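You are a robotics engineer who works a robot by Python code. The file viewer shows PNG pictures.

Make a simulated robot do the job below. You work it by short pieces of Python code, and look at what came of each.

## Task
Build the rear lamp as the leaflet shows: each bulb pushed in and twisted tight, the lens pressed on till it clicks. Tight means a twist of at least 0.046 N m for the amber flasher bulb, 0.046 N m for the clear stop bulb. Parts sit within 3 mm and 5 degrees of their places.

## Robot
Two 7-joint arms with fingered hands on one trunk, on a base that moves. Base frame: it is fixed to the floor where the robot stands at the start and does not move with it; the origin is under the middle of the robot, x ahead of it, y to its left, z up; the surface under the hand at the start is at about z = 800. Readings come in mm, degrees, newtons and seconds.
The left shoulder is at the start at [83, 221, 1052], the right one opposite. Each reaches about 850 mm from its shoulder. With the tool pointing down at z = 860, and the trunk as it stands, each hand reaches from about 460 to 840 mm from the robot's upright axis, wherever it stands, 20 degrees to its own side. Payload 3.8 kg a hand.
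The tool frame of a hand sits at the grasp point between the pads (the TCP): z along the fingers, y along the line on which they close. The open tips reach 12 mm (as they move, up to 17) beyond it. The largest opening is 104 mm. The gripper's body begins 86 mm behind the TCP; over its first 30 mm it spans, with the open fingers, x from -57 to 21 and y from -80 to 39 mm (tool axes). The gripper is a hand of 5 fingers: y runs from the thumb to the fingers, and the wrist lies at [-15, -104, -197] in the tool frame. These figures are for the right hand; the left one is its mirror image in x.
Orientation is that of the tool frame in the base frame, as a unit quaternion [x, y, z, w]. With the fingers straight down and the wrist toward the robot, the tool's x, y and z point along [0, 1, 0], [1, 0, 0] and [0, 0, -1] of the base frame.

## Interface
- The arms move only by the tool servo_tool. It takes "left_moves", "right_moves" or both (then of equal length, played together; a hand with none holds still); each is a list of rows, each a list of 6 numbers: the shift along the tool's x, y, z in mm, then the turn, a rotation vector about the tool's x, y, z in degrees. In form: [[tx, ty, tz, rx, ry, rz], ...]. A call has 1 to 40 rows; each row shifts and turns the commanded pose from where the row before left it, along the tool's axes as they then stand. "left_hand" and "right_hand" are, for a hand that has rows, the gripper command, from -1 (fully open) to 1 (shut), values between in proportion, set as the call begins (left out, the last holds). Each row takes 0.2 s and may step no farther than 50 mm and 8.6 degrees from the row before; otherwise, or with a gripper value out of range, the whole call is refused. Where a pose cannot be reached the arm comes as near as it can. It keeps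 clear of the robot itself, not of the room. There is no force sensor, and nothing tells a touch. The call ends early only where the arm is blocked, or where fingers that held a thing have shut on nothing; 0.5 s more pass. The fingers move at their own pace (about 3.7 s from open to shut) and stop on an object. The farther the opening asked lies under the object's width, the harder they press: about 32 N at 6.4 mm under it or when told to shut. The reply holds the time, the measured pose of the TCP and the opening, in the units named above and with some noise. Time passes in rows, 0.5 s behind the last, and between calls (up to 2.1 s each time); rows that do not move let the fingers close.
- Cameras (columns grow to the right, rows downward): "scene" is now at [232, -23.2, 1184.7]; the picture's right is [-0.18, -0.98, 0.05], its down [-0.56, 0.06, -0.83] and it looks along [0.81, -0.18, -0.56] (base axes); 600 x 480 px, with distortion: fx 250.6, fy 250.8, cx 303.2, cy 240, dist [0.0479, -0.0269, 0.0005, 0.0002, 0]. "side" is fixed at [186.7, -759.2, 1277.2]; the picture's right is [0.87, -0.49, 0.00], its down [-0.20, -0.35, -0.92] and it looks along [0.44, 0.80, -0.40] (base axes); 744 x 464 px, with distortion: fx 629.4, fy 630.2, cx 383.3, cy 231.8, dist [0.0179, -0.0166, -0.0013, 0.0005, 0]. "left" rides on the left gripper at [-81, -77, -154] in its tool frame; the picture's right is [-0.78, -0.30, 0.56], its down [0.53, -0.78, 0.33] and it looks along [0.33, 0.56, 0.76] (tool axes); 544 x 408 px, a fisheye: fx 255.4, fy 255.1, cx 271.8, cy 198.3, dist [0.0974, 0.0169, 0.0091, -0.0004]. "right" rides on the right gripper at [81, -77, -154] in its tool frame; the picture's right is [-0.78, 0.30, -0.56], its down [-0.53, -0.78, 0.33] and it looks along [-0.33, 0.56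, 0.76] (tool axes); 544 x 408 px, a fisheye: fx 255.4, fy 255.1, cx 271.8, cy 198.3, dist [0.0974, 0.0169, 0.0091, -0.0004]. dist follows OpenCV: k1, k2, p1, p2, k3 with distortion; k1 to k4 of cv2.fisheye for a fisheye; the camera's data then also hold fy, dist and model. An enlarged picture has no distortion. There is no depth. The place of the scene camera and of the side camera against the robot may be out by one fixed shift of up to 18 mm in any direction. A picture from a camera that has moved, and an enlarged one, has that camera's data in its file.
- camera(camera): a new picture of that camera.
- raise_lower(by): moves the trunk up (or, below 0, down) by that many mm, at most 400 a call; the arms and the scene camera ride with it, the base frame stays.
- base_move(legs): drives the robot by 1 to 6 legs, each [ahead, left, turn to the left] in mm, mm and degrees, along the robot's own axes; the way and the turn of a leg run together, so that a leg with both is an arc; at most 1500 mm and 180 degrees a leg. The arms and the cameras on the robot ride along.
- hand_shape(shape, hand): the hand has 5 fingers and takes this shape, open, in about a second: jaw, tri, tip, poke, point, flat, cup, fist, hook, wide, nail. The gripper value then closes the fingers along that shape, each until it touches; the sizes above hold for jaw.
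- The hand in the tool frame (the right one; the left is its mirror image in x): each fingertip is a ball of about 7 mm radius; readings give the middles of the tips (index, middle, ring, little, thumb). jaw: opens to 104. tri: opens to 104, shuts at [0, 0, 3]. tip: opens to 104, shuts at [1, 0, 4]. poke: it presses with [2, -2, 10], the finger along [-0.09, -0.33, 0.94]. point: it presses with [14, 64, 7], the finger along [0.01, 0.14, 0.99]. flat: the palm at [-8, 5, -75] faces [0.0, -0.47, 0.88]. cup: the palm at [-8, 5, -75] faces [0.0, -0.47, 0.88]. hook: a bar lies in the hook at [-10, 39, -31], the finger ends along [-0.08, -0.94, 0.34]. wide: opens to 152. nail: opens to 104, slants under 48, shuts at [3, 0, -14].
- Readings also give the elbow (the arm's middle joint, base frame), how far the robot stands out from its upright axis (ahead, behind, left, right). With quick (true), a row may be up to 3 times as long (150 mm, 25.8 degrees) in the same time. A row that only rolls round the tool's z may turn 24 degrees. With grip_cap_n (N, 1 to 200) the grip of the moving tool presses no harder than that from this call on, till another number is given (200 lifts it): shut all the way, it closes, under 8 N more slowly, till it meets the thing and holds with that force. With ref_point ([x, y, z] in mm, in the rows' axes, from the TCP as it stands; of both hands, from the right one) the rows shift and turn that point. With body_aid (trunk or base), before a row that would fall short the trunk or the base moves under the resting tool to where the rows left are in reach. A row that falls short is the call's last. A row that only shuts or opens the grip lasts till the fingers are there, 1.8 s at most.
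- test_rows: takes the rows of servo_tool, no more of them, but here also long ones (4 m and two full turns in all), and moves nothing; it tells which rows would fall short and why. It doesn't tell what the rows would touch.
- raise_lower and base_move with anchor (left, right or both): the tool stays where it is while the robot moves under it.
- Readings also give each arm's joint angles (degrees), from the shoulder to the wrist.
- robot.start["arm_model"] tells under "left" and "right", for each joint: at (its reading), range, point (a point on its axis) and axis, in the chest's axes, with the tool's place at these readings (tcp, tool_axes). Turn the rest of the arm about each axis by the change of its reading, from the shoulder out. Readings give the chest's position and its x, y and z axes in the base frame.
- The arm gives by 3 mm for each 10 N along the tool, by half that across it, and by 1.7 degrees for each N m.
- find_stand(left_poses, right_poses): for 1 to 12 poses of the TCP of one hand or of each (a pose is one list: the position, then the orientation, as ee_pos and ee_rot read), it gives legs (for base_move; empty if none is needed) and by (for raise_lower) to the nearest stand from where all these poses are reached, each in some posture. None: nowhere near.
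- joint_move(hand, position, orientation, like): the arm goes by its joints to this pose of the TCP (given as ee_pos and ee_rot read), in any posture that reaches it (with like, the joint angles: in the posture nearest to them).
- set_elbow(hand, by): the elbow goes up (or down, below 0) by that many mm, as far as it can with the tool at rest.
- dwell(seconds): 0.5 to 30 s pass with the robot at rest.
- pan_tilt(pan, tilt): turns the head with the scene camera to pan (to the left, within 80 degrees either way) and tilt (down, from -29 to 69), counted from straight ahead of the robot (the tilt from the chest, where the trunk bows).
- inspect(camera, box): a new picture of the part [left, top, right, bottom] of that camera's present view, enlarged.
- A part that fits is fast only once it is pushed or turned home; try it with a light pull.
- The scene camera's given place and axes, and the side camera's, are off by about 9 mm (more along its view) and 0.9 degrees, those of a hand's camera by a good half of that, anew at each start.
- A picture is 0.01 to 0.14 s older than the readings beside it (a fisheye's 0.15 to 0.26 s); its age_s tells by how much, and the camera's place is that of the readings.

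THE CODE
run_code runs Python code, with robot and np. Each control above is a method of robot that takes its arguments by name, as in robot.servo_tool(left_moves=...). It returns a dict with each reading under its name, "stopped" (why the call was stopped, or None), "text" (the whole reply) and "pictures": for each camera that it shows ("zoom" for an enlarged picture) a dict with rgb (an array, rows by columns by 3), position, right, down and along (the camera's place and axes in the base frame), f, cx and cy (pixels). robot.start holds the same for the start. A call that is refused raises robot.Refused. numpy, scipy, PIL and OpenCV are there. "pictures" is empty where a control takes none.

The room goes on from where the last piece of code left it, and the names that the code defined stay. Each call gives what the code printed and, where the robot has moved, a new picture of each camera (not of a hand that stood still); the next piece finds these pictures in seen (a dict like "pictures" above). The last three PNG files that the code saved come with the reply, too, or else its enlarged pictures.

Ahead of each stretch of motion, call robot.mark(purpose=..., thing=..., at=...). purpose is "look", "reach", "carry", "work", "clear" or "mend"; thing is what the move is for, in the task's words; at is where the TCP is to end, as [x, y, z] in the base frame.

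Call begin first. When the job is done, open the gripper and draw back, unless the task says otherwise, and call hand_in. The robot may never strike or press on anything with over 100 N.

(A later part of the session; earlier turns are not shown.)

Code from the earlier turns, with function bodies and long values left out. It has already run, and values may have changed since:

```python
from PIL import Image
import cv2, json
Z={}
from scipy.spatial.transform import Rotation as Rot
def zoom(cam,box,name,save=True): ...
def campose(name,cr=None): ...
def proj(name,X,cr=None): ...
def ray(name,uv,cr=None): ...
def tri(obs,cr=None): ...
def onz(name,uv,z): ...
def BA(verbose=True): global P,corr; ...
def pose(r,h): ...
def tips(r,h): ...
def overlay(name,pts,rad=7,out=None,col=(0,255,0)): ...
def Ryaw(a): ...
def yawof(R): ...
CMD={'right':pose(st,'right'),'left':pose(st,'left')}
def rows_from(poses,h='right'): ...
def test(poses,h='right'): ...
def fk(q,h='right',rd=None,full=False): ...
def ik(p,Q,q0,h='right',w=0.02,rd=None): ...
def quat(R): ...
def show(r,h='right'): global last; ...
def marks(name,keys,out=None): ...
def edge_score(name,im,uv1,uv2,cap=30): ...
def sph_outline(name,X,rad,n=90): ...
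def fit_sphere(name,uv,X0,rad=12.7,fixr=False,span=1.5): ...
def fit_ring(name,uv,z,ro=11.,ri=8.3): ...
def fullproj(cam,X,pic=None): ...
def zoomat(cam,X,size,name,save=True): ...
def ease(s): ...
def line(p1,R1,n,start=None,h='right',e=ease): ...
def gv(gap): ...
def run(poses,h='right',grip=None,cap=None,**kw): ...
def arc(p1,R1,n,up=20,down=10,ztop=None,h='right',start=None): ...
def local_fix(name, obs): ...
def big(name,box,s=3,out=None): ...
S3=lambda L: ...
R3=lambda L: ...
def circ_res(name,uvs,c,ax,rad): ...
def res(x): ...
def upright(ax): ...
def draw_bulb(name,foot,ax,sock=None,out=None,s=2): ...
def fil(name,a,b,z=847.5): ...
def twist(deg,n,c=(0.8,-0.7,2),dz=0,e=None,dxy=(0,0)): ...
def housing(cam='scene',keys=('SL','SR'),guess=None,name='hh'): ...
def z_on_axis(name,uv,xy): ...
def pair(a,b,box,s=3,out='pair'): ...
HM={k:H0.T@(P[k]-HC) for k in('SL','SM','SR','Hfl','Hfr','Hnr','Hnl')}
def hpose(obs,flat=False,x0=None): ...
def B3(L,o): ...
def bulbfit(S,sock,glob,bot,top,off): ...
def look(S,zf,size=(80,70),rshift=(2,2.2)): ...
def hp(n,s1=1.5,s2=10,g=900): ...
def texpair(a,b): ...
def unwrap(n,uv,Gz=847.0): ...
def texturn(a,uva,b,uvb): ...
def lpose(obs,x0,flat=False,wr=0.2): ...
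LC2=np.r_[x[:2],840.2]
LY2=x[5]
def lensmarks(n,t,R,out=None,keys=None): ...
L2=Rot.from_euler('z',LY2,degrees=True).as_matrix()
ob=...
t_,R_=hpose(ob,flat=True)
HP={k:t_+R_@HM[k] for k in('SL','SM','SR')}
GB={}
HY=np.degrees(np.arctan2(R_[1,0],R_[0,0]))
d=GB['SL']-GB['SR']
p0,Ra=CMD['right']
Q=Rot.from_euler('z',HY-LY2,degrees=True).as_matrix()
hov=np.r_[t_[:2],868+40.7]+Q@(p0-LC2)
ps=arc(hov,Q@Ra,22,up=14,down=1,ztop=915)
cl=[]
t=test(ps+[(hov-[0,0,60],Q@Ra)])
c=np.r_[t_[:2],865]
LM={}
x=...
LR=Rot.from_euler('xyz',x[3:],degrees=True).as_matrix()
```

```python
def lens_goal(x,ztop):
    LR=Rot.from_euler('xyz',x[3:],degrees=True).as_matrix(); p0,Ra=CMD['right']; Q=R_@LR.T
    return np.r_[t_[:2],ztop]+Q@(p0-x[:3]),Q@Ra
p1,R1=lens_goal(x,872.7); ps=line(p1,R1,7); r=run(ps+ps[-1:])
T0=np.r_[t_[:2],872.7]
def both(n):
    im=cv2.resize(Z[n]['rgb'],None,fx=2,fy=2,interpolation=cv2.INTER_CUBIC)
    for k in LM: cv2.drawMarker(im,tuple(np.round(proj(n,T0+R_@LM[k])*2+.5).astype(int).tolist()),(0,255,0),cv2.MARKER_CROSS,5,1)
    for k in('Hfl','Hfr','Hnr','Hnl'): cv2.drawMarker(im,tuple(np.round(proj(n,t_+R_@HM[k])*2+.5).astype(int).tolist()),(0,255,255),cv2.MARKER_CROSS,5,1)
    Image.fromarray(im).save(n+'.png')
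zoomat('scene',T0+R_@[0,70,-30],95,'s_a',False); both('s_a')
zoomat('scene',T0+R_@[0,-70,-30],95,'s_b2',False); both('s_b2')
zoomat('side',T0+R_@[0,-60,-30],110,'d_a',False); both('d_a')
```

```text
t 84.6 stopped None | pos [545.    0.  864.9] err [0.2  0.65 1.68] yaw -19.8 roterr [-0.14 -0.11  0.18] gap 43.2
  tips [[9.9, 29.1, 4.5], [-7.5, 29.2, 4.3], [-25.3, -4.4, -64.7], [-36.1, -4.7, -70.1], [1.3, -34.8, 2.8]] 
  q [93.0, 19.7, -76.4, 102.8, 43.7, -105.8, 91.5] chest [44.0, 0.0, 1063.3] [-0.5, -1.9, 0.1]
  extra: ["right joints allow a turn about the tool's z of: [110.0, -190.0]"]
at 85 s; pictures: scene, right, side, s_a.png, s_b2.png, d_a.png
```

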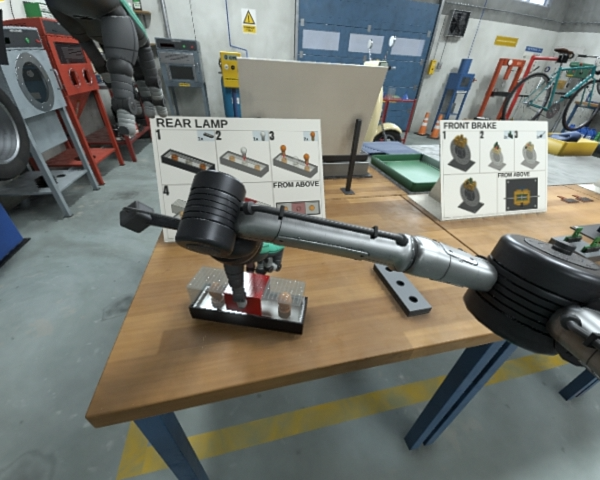

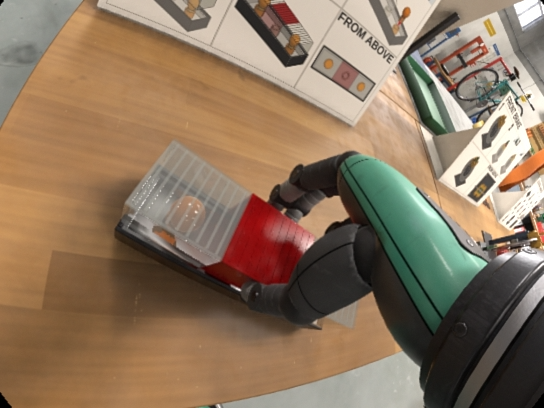

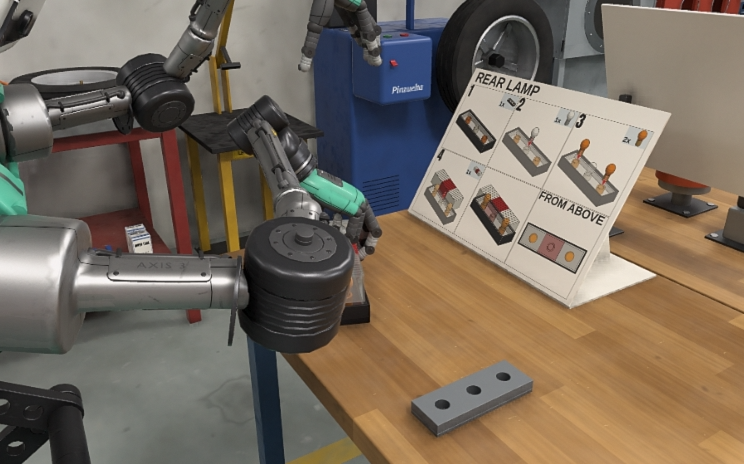

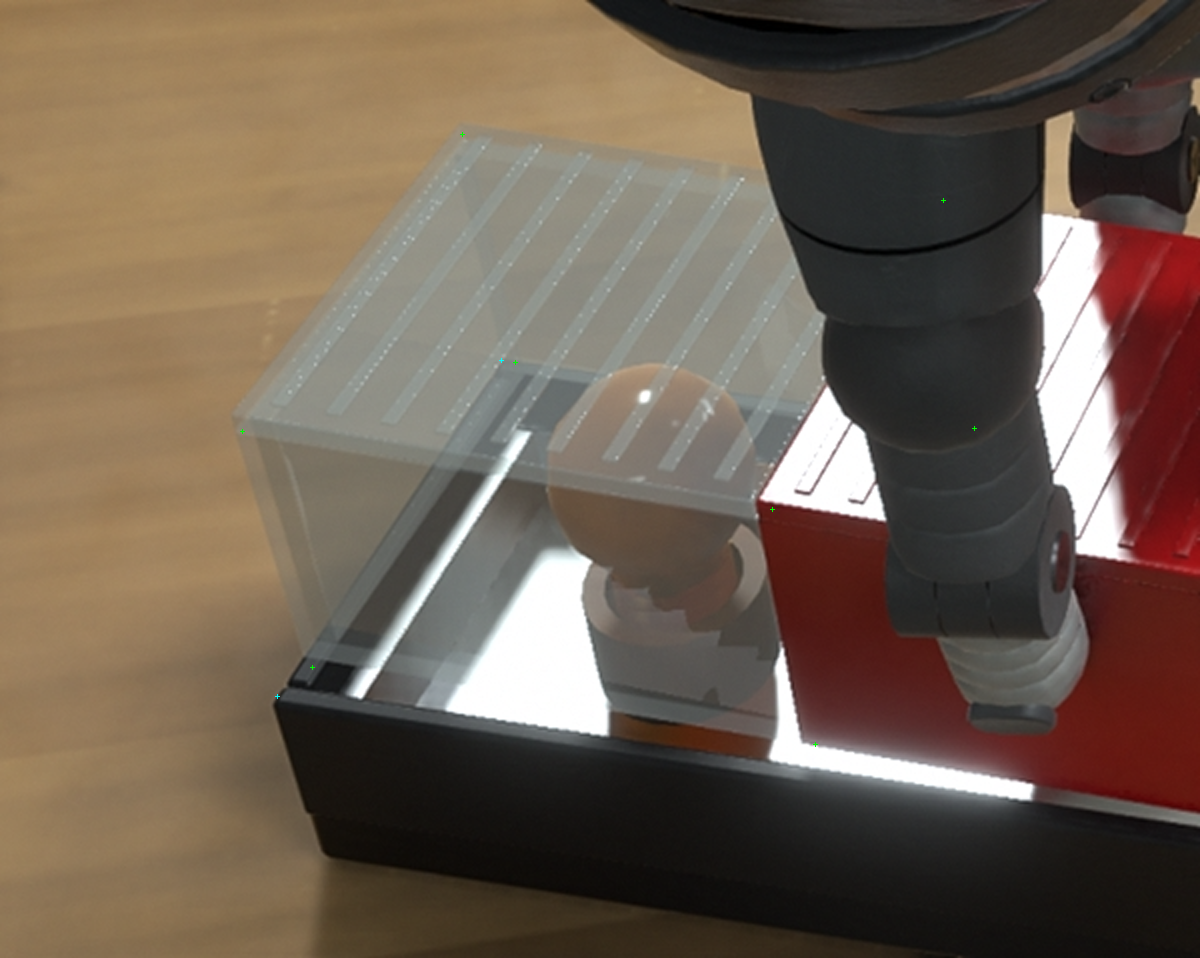

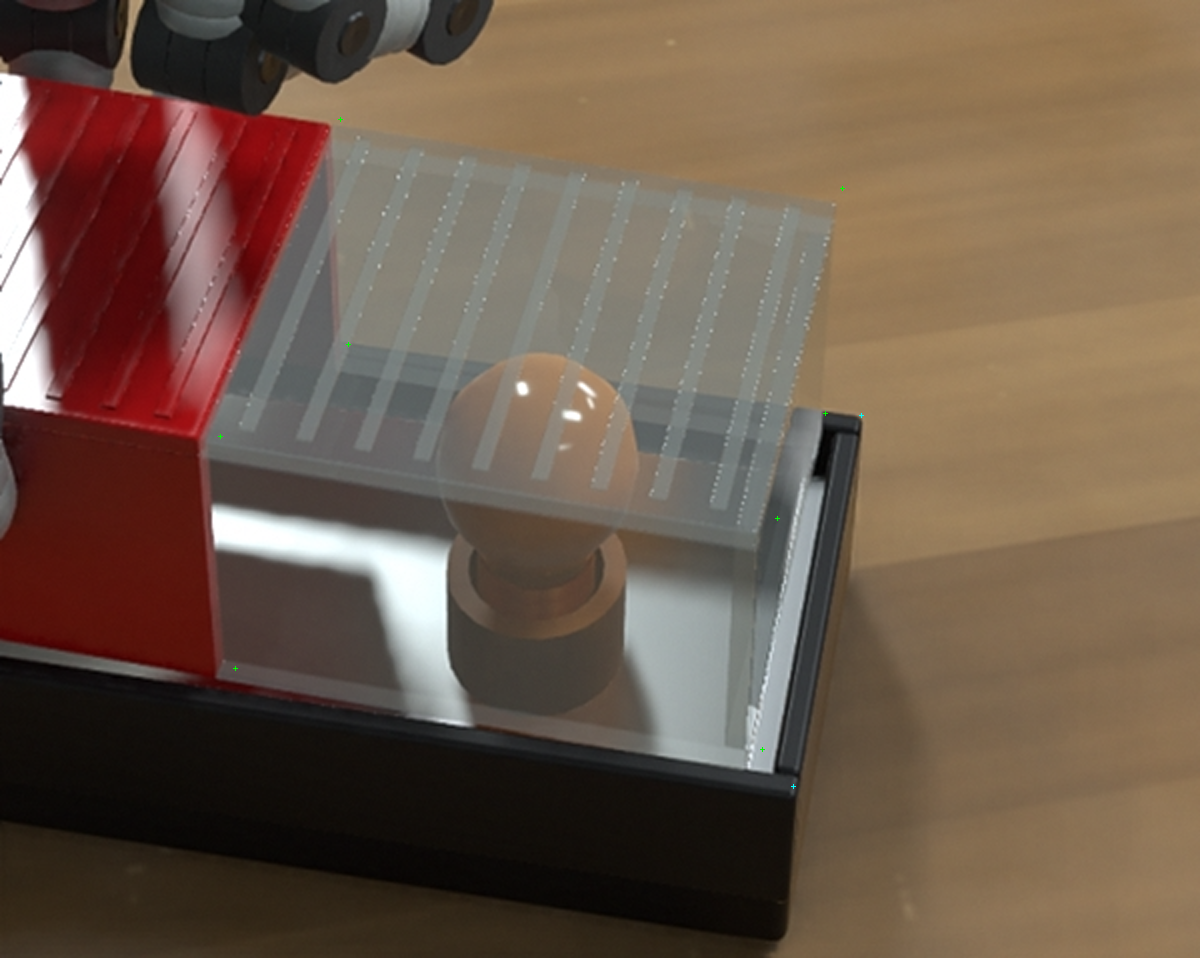

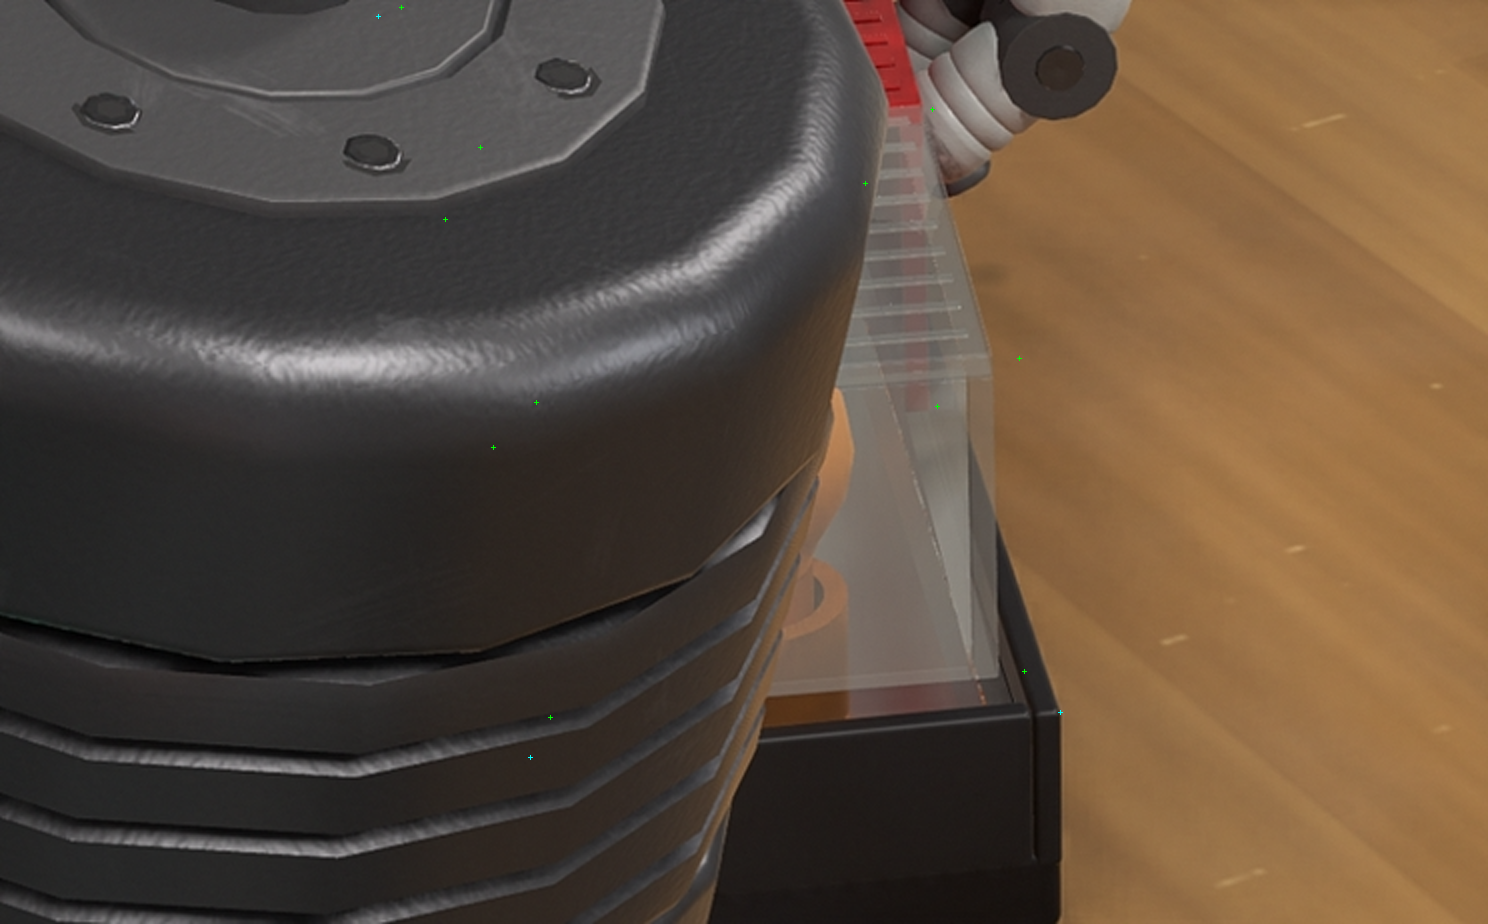

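```python
H2=lambda d:{k:((u-.5)/2,(v-.5)/2) for k,(u,v) in d.items()}
ob={'s_a':H2({'Lfl':(460,125),'Lnl':(233,416),'Rnl':(757,502),'Rnl0':(803,742),'Lnl0':(306,657)}),'s_b2':H2({'Rfr':(330,126),'Lfr':(836,204),'Lnr':(762,530),'Rnr':(202,437),'Rnr0':(218,678),'Lnr0':(750,765)}),'d_a':H2({'Rfr':(919,104),'Lfr':(991,355),'Lfr0':(999,677),'Rfr0':(927,409)})}
x=lpose(ob,np.r_[544,1,873,0,0,-19]); LR=Rot.from_euler('xyz',x[3:],degrees=True).as_matrix()
print(np.degrees(Rot.from_matrix(R_.T@LR).as_rotvec()),R_.T@(x[:3]-t_))
for k in('Lfl0','Lnl0','Lfr0','Lnr0'): print(k,R_.T@(x[:3]+LR@LM[k]-t_))
zoomat('right',x[:3]+LR@[0,50,-20],130,'r_a2'); lensmarks('r_a2',x[:3],LR)
for n,uv in(('r_g',(110,77)),('r_a',(217,54))):
    p=Z[n]; print(n,(uv[0]-p['cx'])/p['f'],(uv[1]-p['cy'])/p['f'])
print(Z['r_a2']['cx'],Z['r_a2']['cy'],Z['r_a2']['f'])
zoomat('left',np.r_[t_[:2],840],240,'l_w')
```

```text
lens [543.24   2.01 873.14  -0.02   0.45 -20.09] res [ 1.8   0.52  0.49  0.92  0.68  0.85 -0.92 -0.28 -1.41 -0.45  2.04 -0.56 -0.09 -1.25 -1.21  0.39  0.63  1.35  0.45 -1.87 -2.36 -0.27  0.33  1.37  1.65  0.98
 -1.42 -3.41 -2.12 -2.2 ]
[-0.01  0.45 -1.21] [-0.78  0.96 46.93]
Lfl0 [28.21 96.25  5.99]
Lnl0 [-26.37  97.4    6.42]
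Lfr0 [ 24.17 -95.5    6.04]
Lnr0 [-30.42 -94.35   6.48]
r_g -0.3983244478293983 -0.23813150545823816
r_a -0.4095122321835587 -0.22990426986780124
483.2 213.0 659.2
at 85 s; pictures: r_a2.png, l_w.png
```

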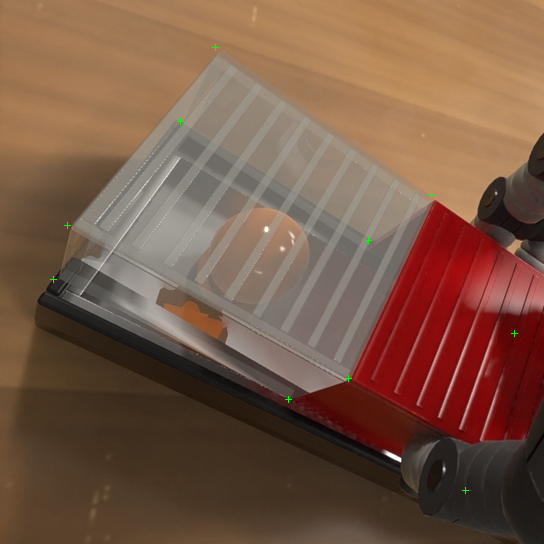

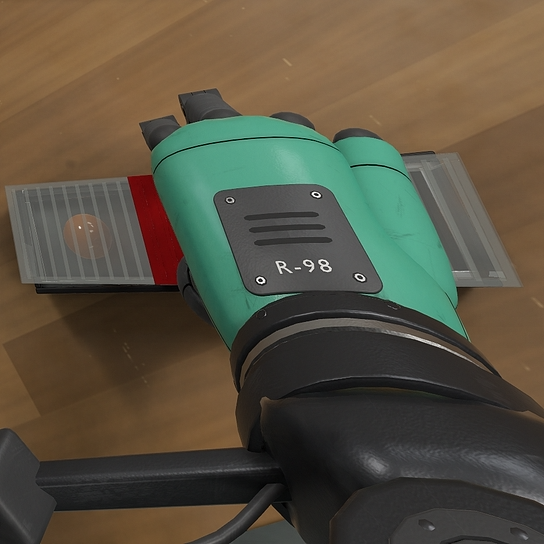

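```python
x2=x.copy(); x2[5]+=0.15; x2[4]*=0.5
p1,R1=lens_goal(x2,870.6); p1=p1+R_@[0.15,0,0]; ps=line(p1,R1,2); r=run(ps+ps[-1:]*2)
T0=np.r_[t_[:2],870.6]
def three():
    zoomat('scene',T0+R_@[0,70,-30],95,'s_a',False); both('s_a')
    zoomat('scene',T0+R_@[0,-70,-30],95,'s_b2',False); both('s_b2')
    zoomat('side',T0+R_@[0,-60,-30],110,'d_a',False); both('d_a')
three()
```

```text
t 85.5 stopped None | pos [545.1  -0.5 862.3] err [-0.35  1.33  1.61] yaw -19.0 roterr [-0.14  0.2  -0.05] gap 42.9
  tips [[9.9, 29.1, 4.5], [-7.5, 29.2, 4.3], [-25.3, -4.4, -64.7], [-36.1, -4.7, -70.1], [0.5, -34.2, 3.3]] 
  q [92.8, 20.2, -76.5, 103.1, 43.6, -105.0, 90.8] chest [44.0, 0.0, 1063.3] [-0.5, -1.9, 0.1]
  extra: ["right joints allow a turn about the tool's z of: [110.0, -200.0]"]
at 86 s; pictures: scene, side, s_a.png, s_b2.png, d_a.png
```

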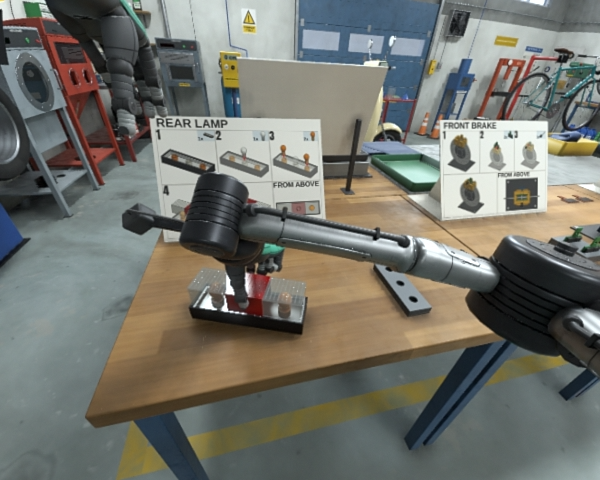

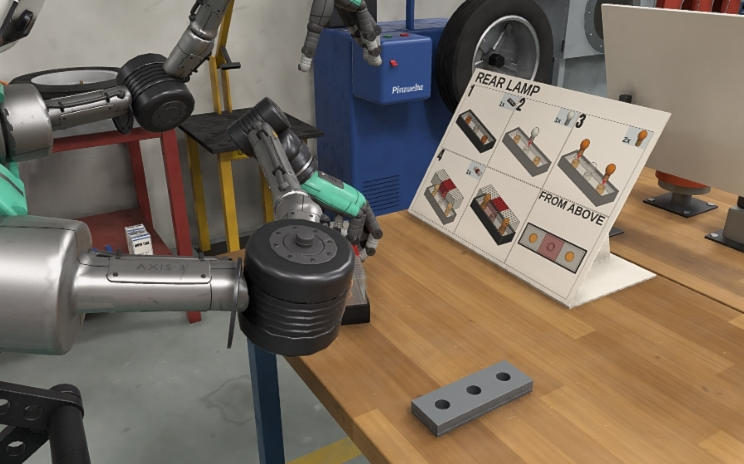

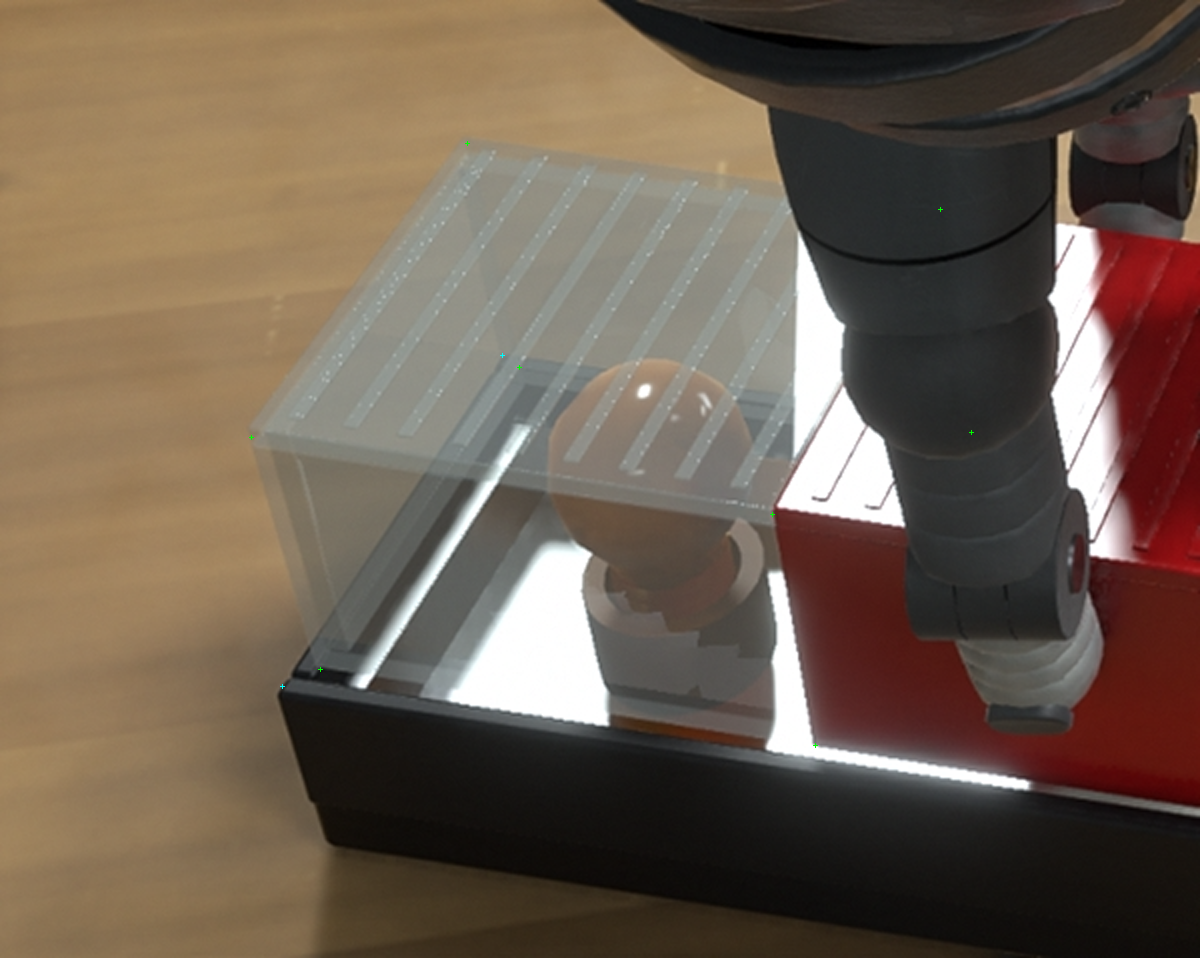

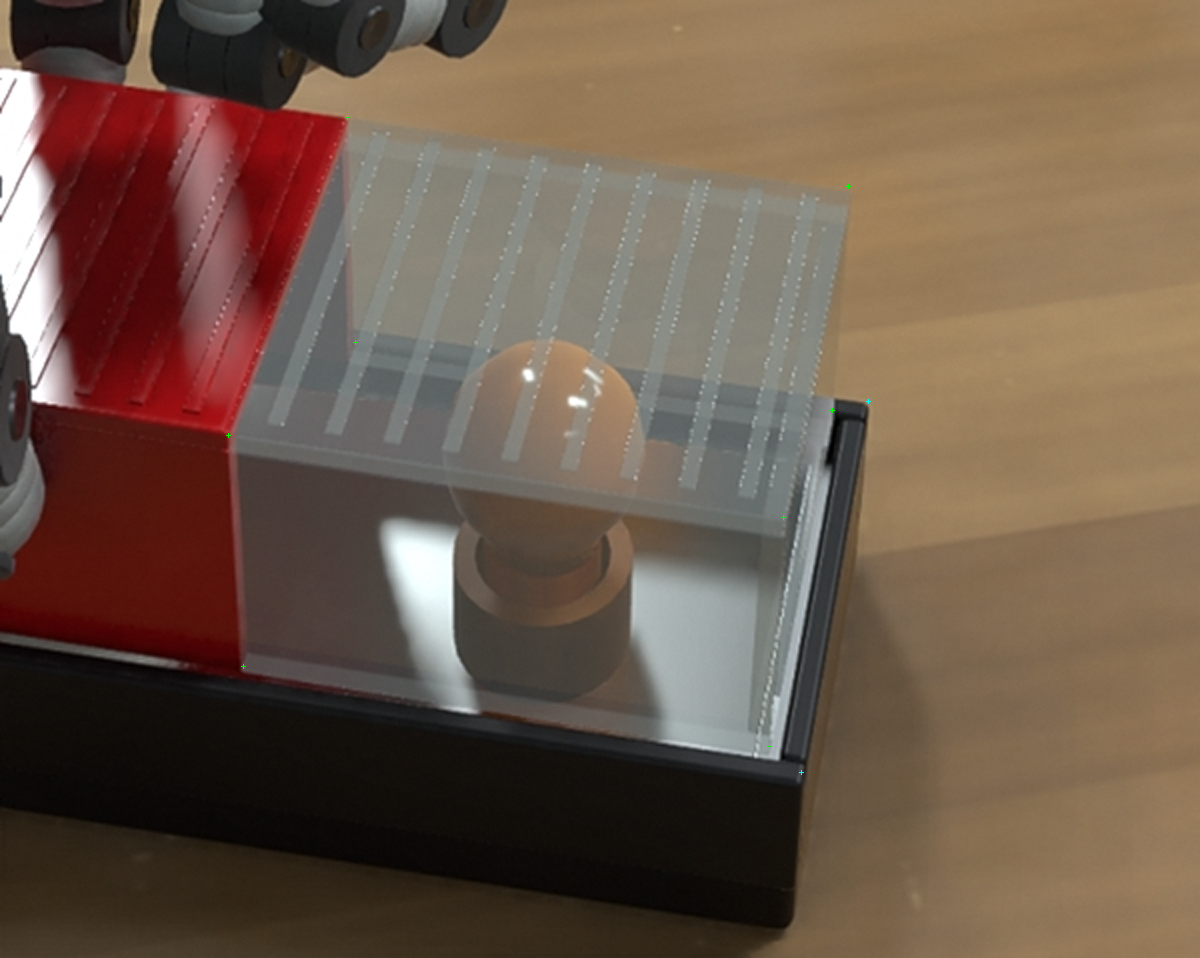

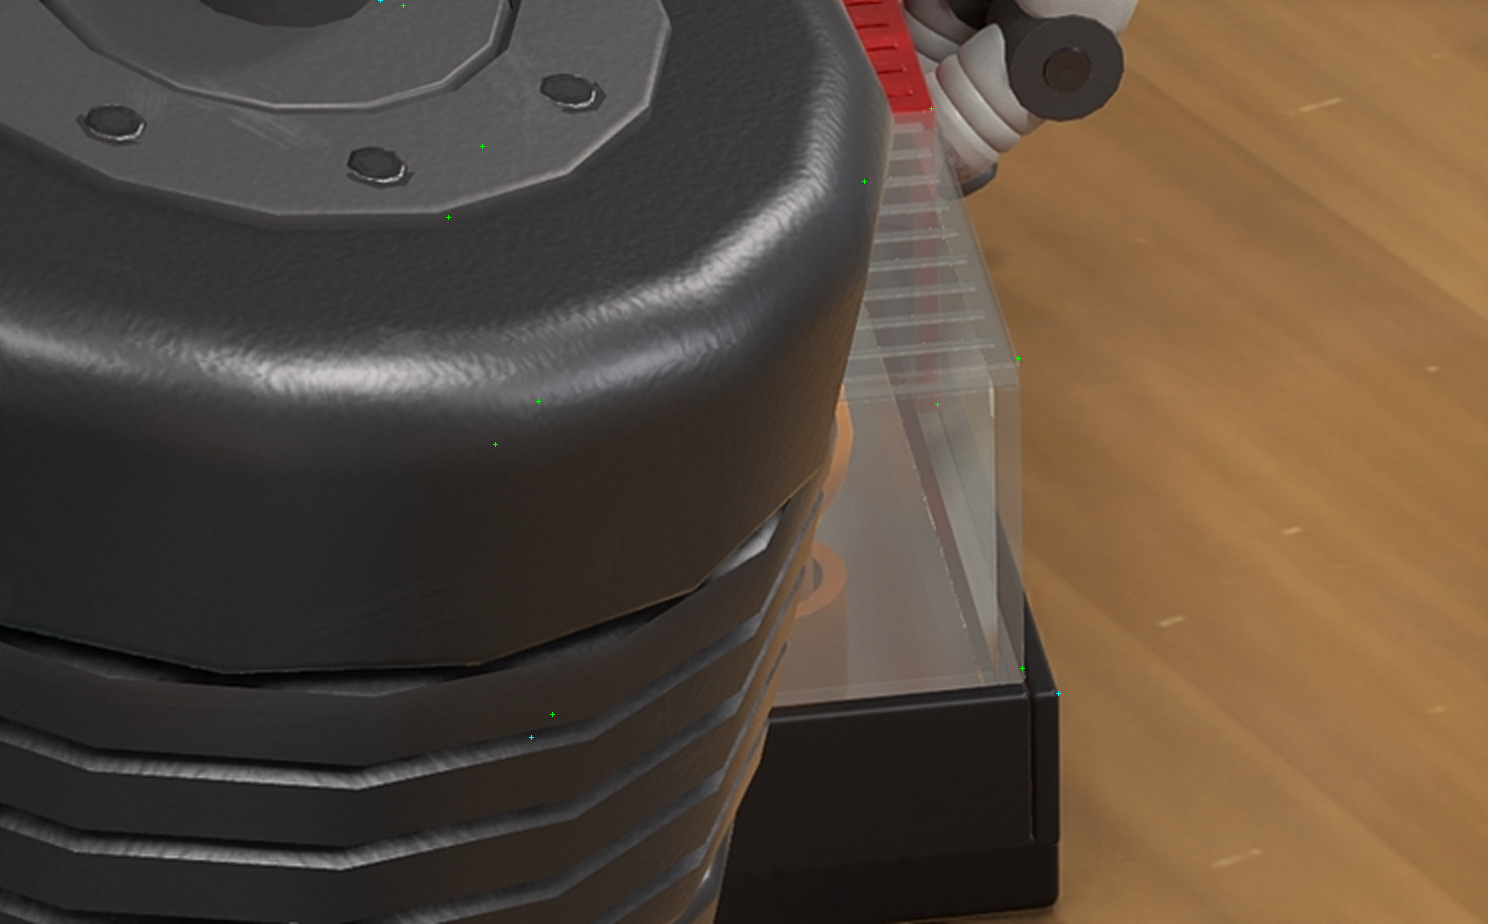

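```python
p0,Ra=CMD['right']; ps=line(p0+[0,0.1,-9],Ra,4); r=run(ps+ps[-1:])
T0=np.r_[t_[:2],870.4-(862.3-r['right_ee_pos'][2])]; print(T0)
print('ledge',tri({'d2_h':(303,49),'s_h':(86,184),'r2_h':(470,173)}),tri({'d2_h':(162,76),'r2_h':(363,75)}))
three()
```

```text
t 86.7 stopped None | pos [544.6  -1.  857.5] err [-0.85  0.73  5.81] yaw -19.0 roterr [-0.07  0.11 -0.05] gap 42.9
  tips [[9.9, 29.1, 4.5], [-9.2, 29.3, 4.2], [-25.3, -4.4, -64.7], [-36.1, -4.7, -70.1], [-0.2, -35.4, 2.8]] 
  q [92.2, 20.2, -76.9, 103.1, 42.9, -104.6, 91.0] chest [43.9, -0.1, 1061.9] [-0.5, -1.9, 0.1]
  extra: ["right joints allow a turn about the tool's z of: [110.0, -200.0]"]
[543.67   0.85 865.6 ]
ledge [584.96  85.52 822.06] [535.26  84.54 824.63]
at 87 s; pictures: scene, right, side, s_a.png, s_b2.png, d_a.png
```

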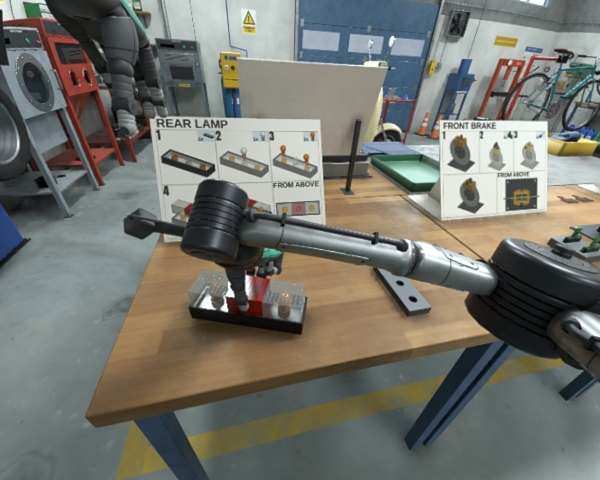

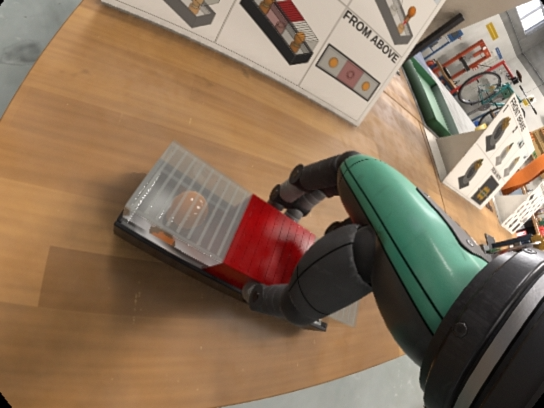

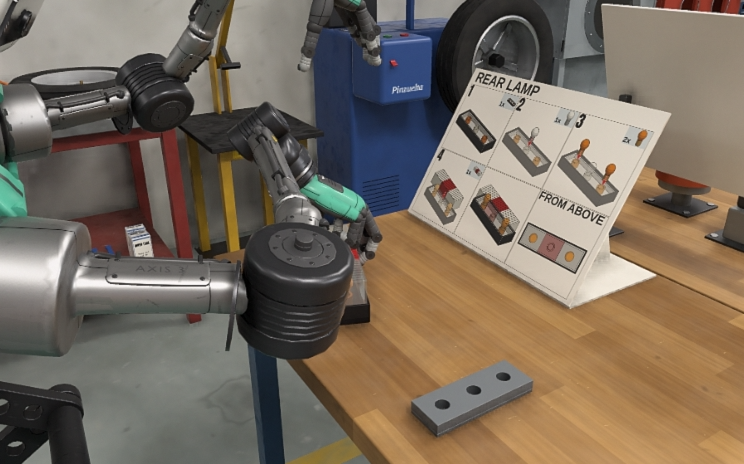

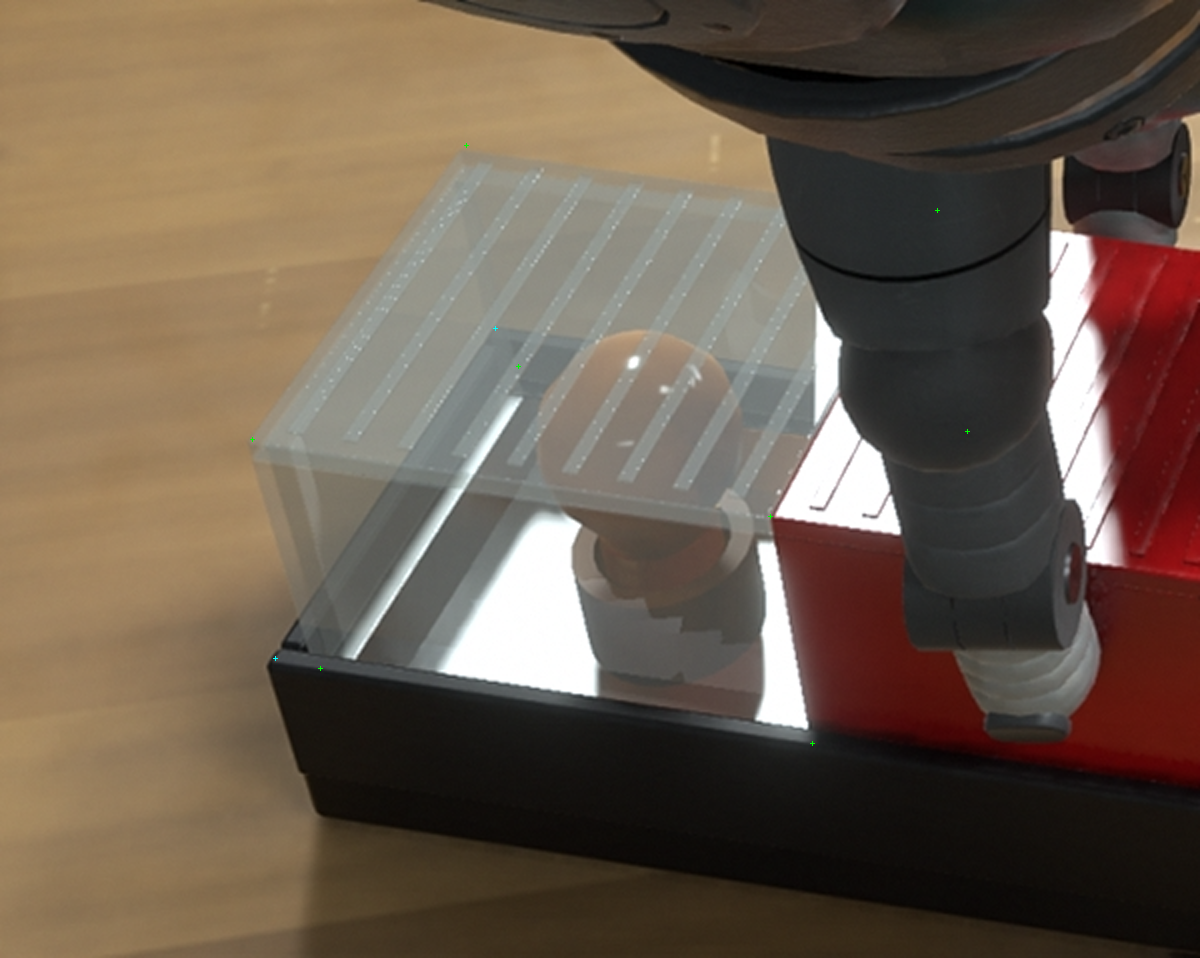

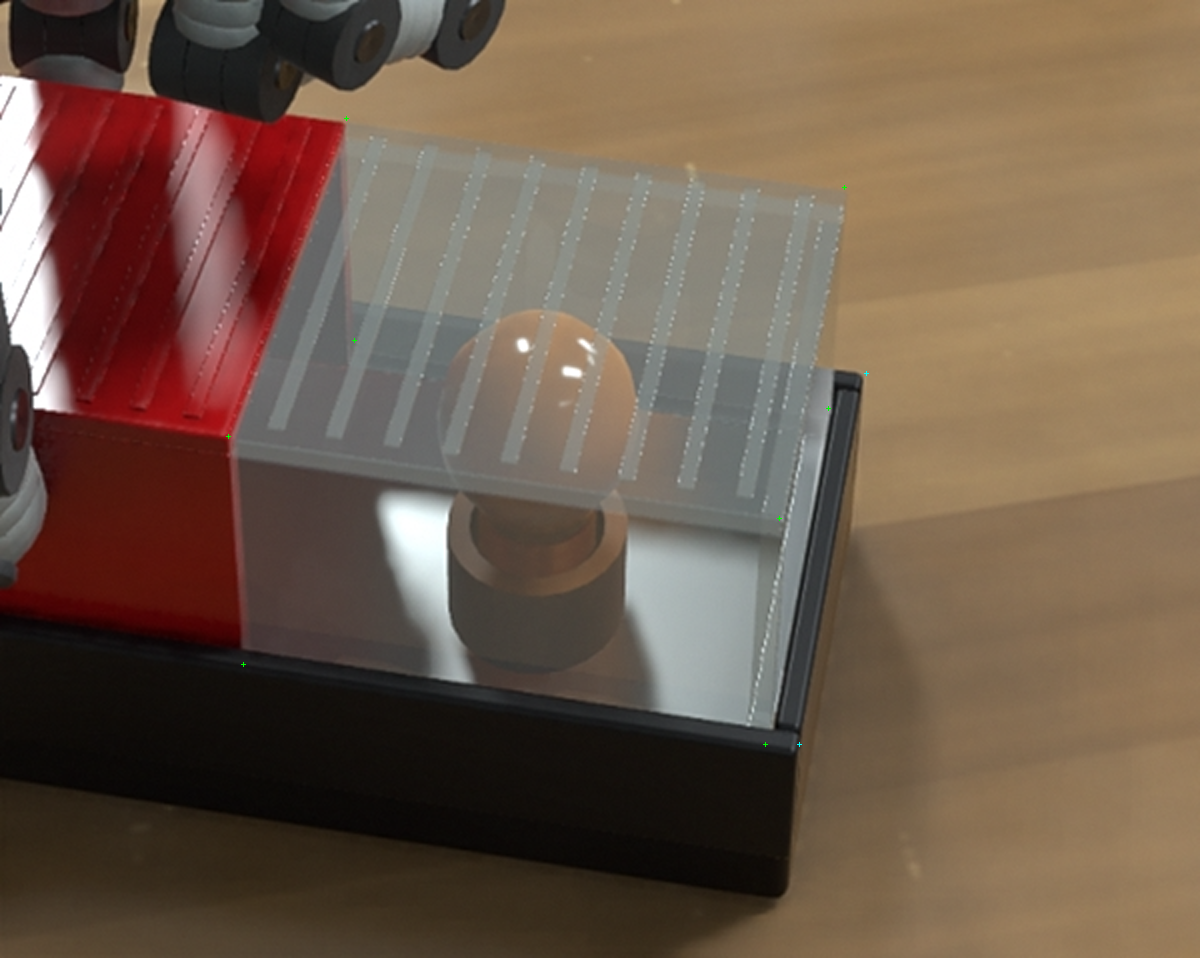

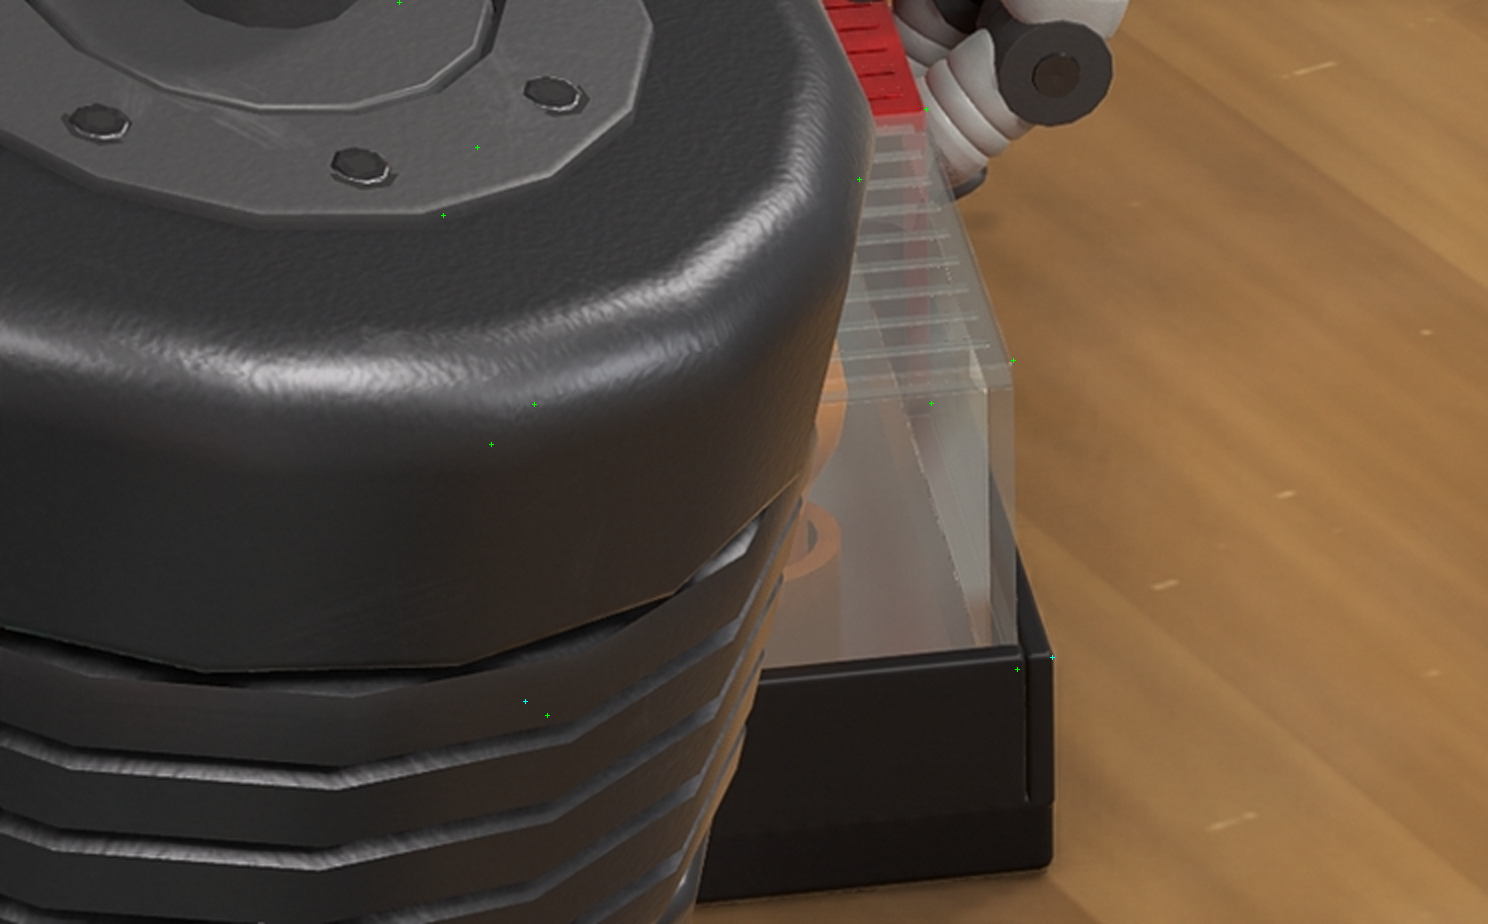

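```python
box=[300,250,390,330]
zoom('side',box,'d_prev',False); zoom('scene',[180,262,316,342],'s_prev',False)
p0,Ra=CMD['right']; ps=line(p0+[0,0,-6],Ra,4)
robot.mark(purpose='work',thing='lens',at=[float(p0[0]),float(p0[1]),855])
r=run(ps+ps[-1:])
zoom('side',box,'d_c',False); zoom('scene',[180,262,316,342],'s_c',False)
pair('d_prev','d_c',(380,0,620,462),2)
T0=np.r_[t_[:2],863.0]
zoomat('scene',T0+R_@[0,70,-30],95,'s_a',False); both('s_a')
zoomat('scene',T0+R_@[0,-70,-30],95,'s_b2',False); both('s_b2')
```

```text
t 87.7 stopped None | pos [544.4   0.1 855.5] err [-1.05  1.83  9.81] yaw -19.1 roterr [ 0.13 -0.17 -0.15] gap 43.1
  tips [[9.9, 29.1, 4.5], [-9.2, 29.3, 4.2], [-25.3, -4.4, -64.7], [-36.1, -4.7, -70.1], [0.0, -34.2, 2.9]] 
  q [91.9, 20.2, -76.9, 103.0, 42.6, -104.3, 91.1] chest [42.3, -0.5, 1062.3] [-0.5, -1.9, 0.1]
  extra: ["right joints allow a turn about the tool's z of: [110.0, -200.0]"]
at 88 s; pictures: scene, side, pair.png, s_a.png, s_b2.png
```

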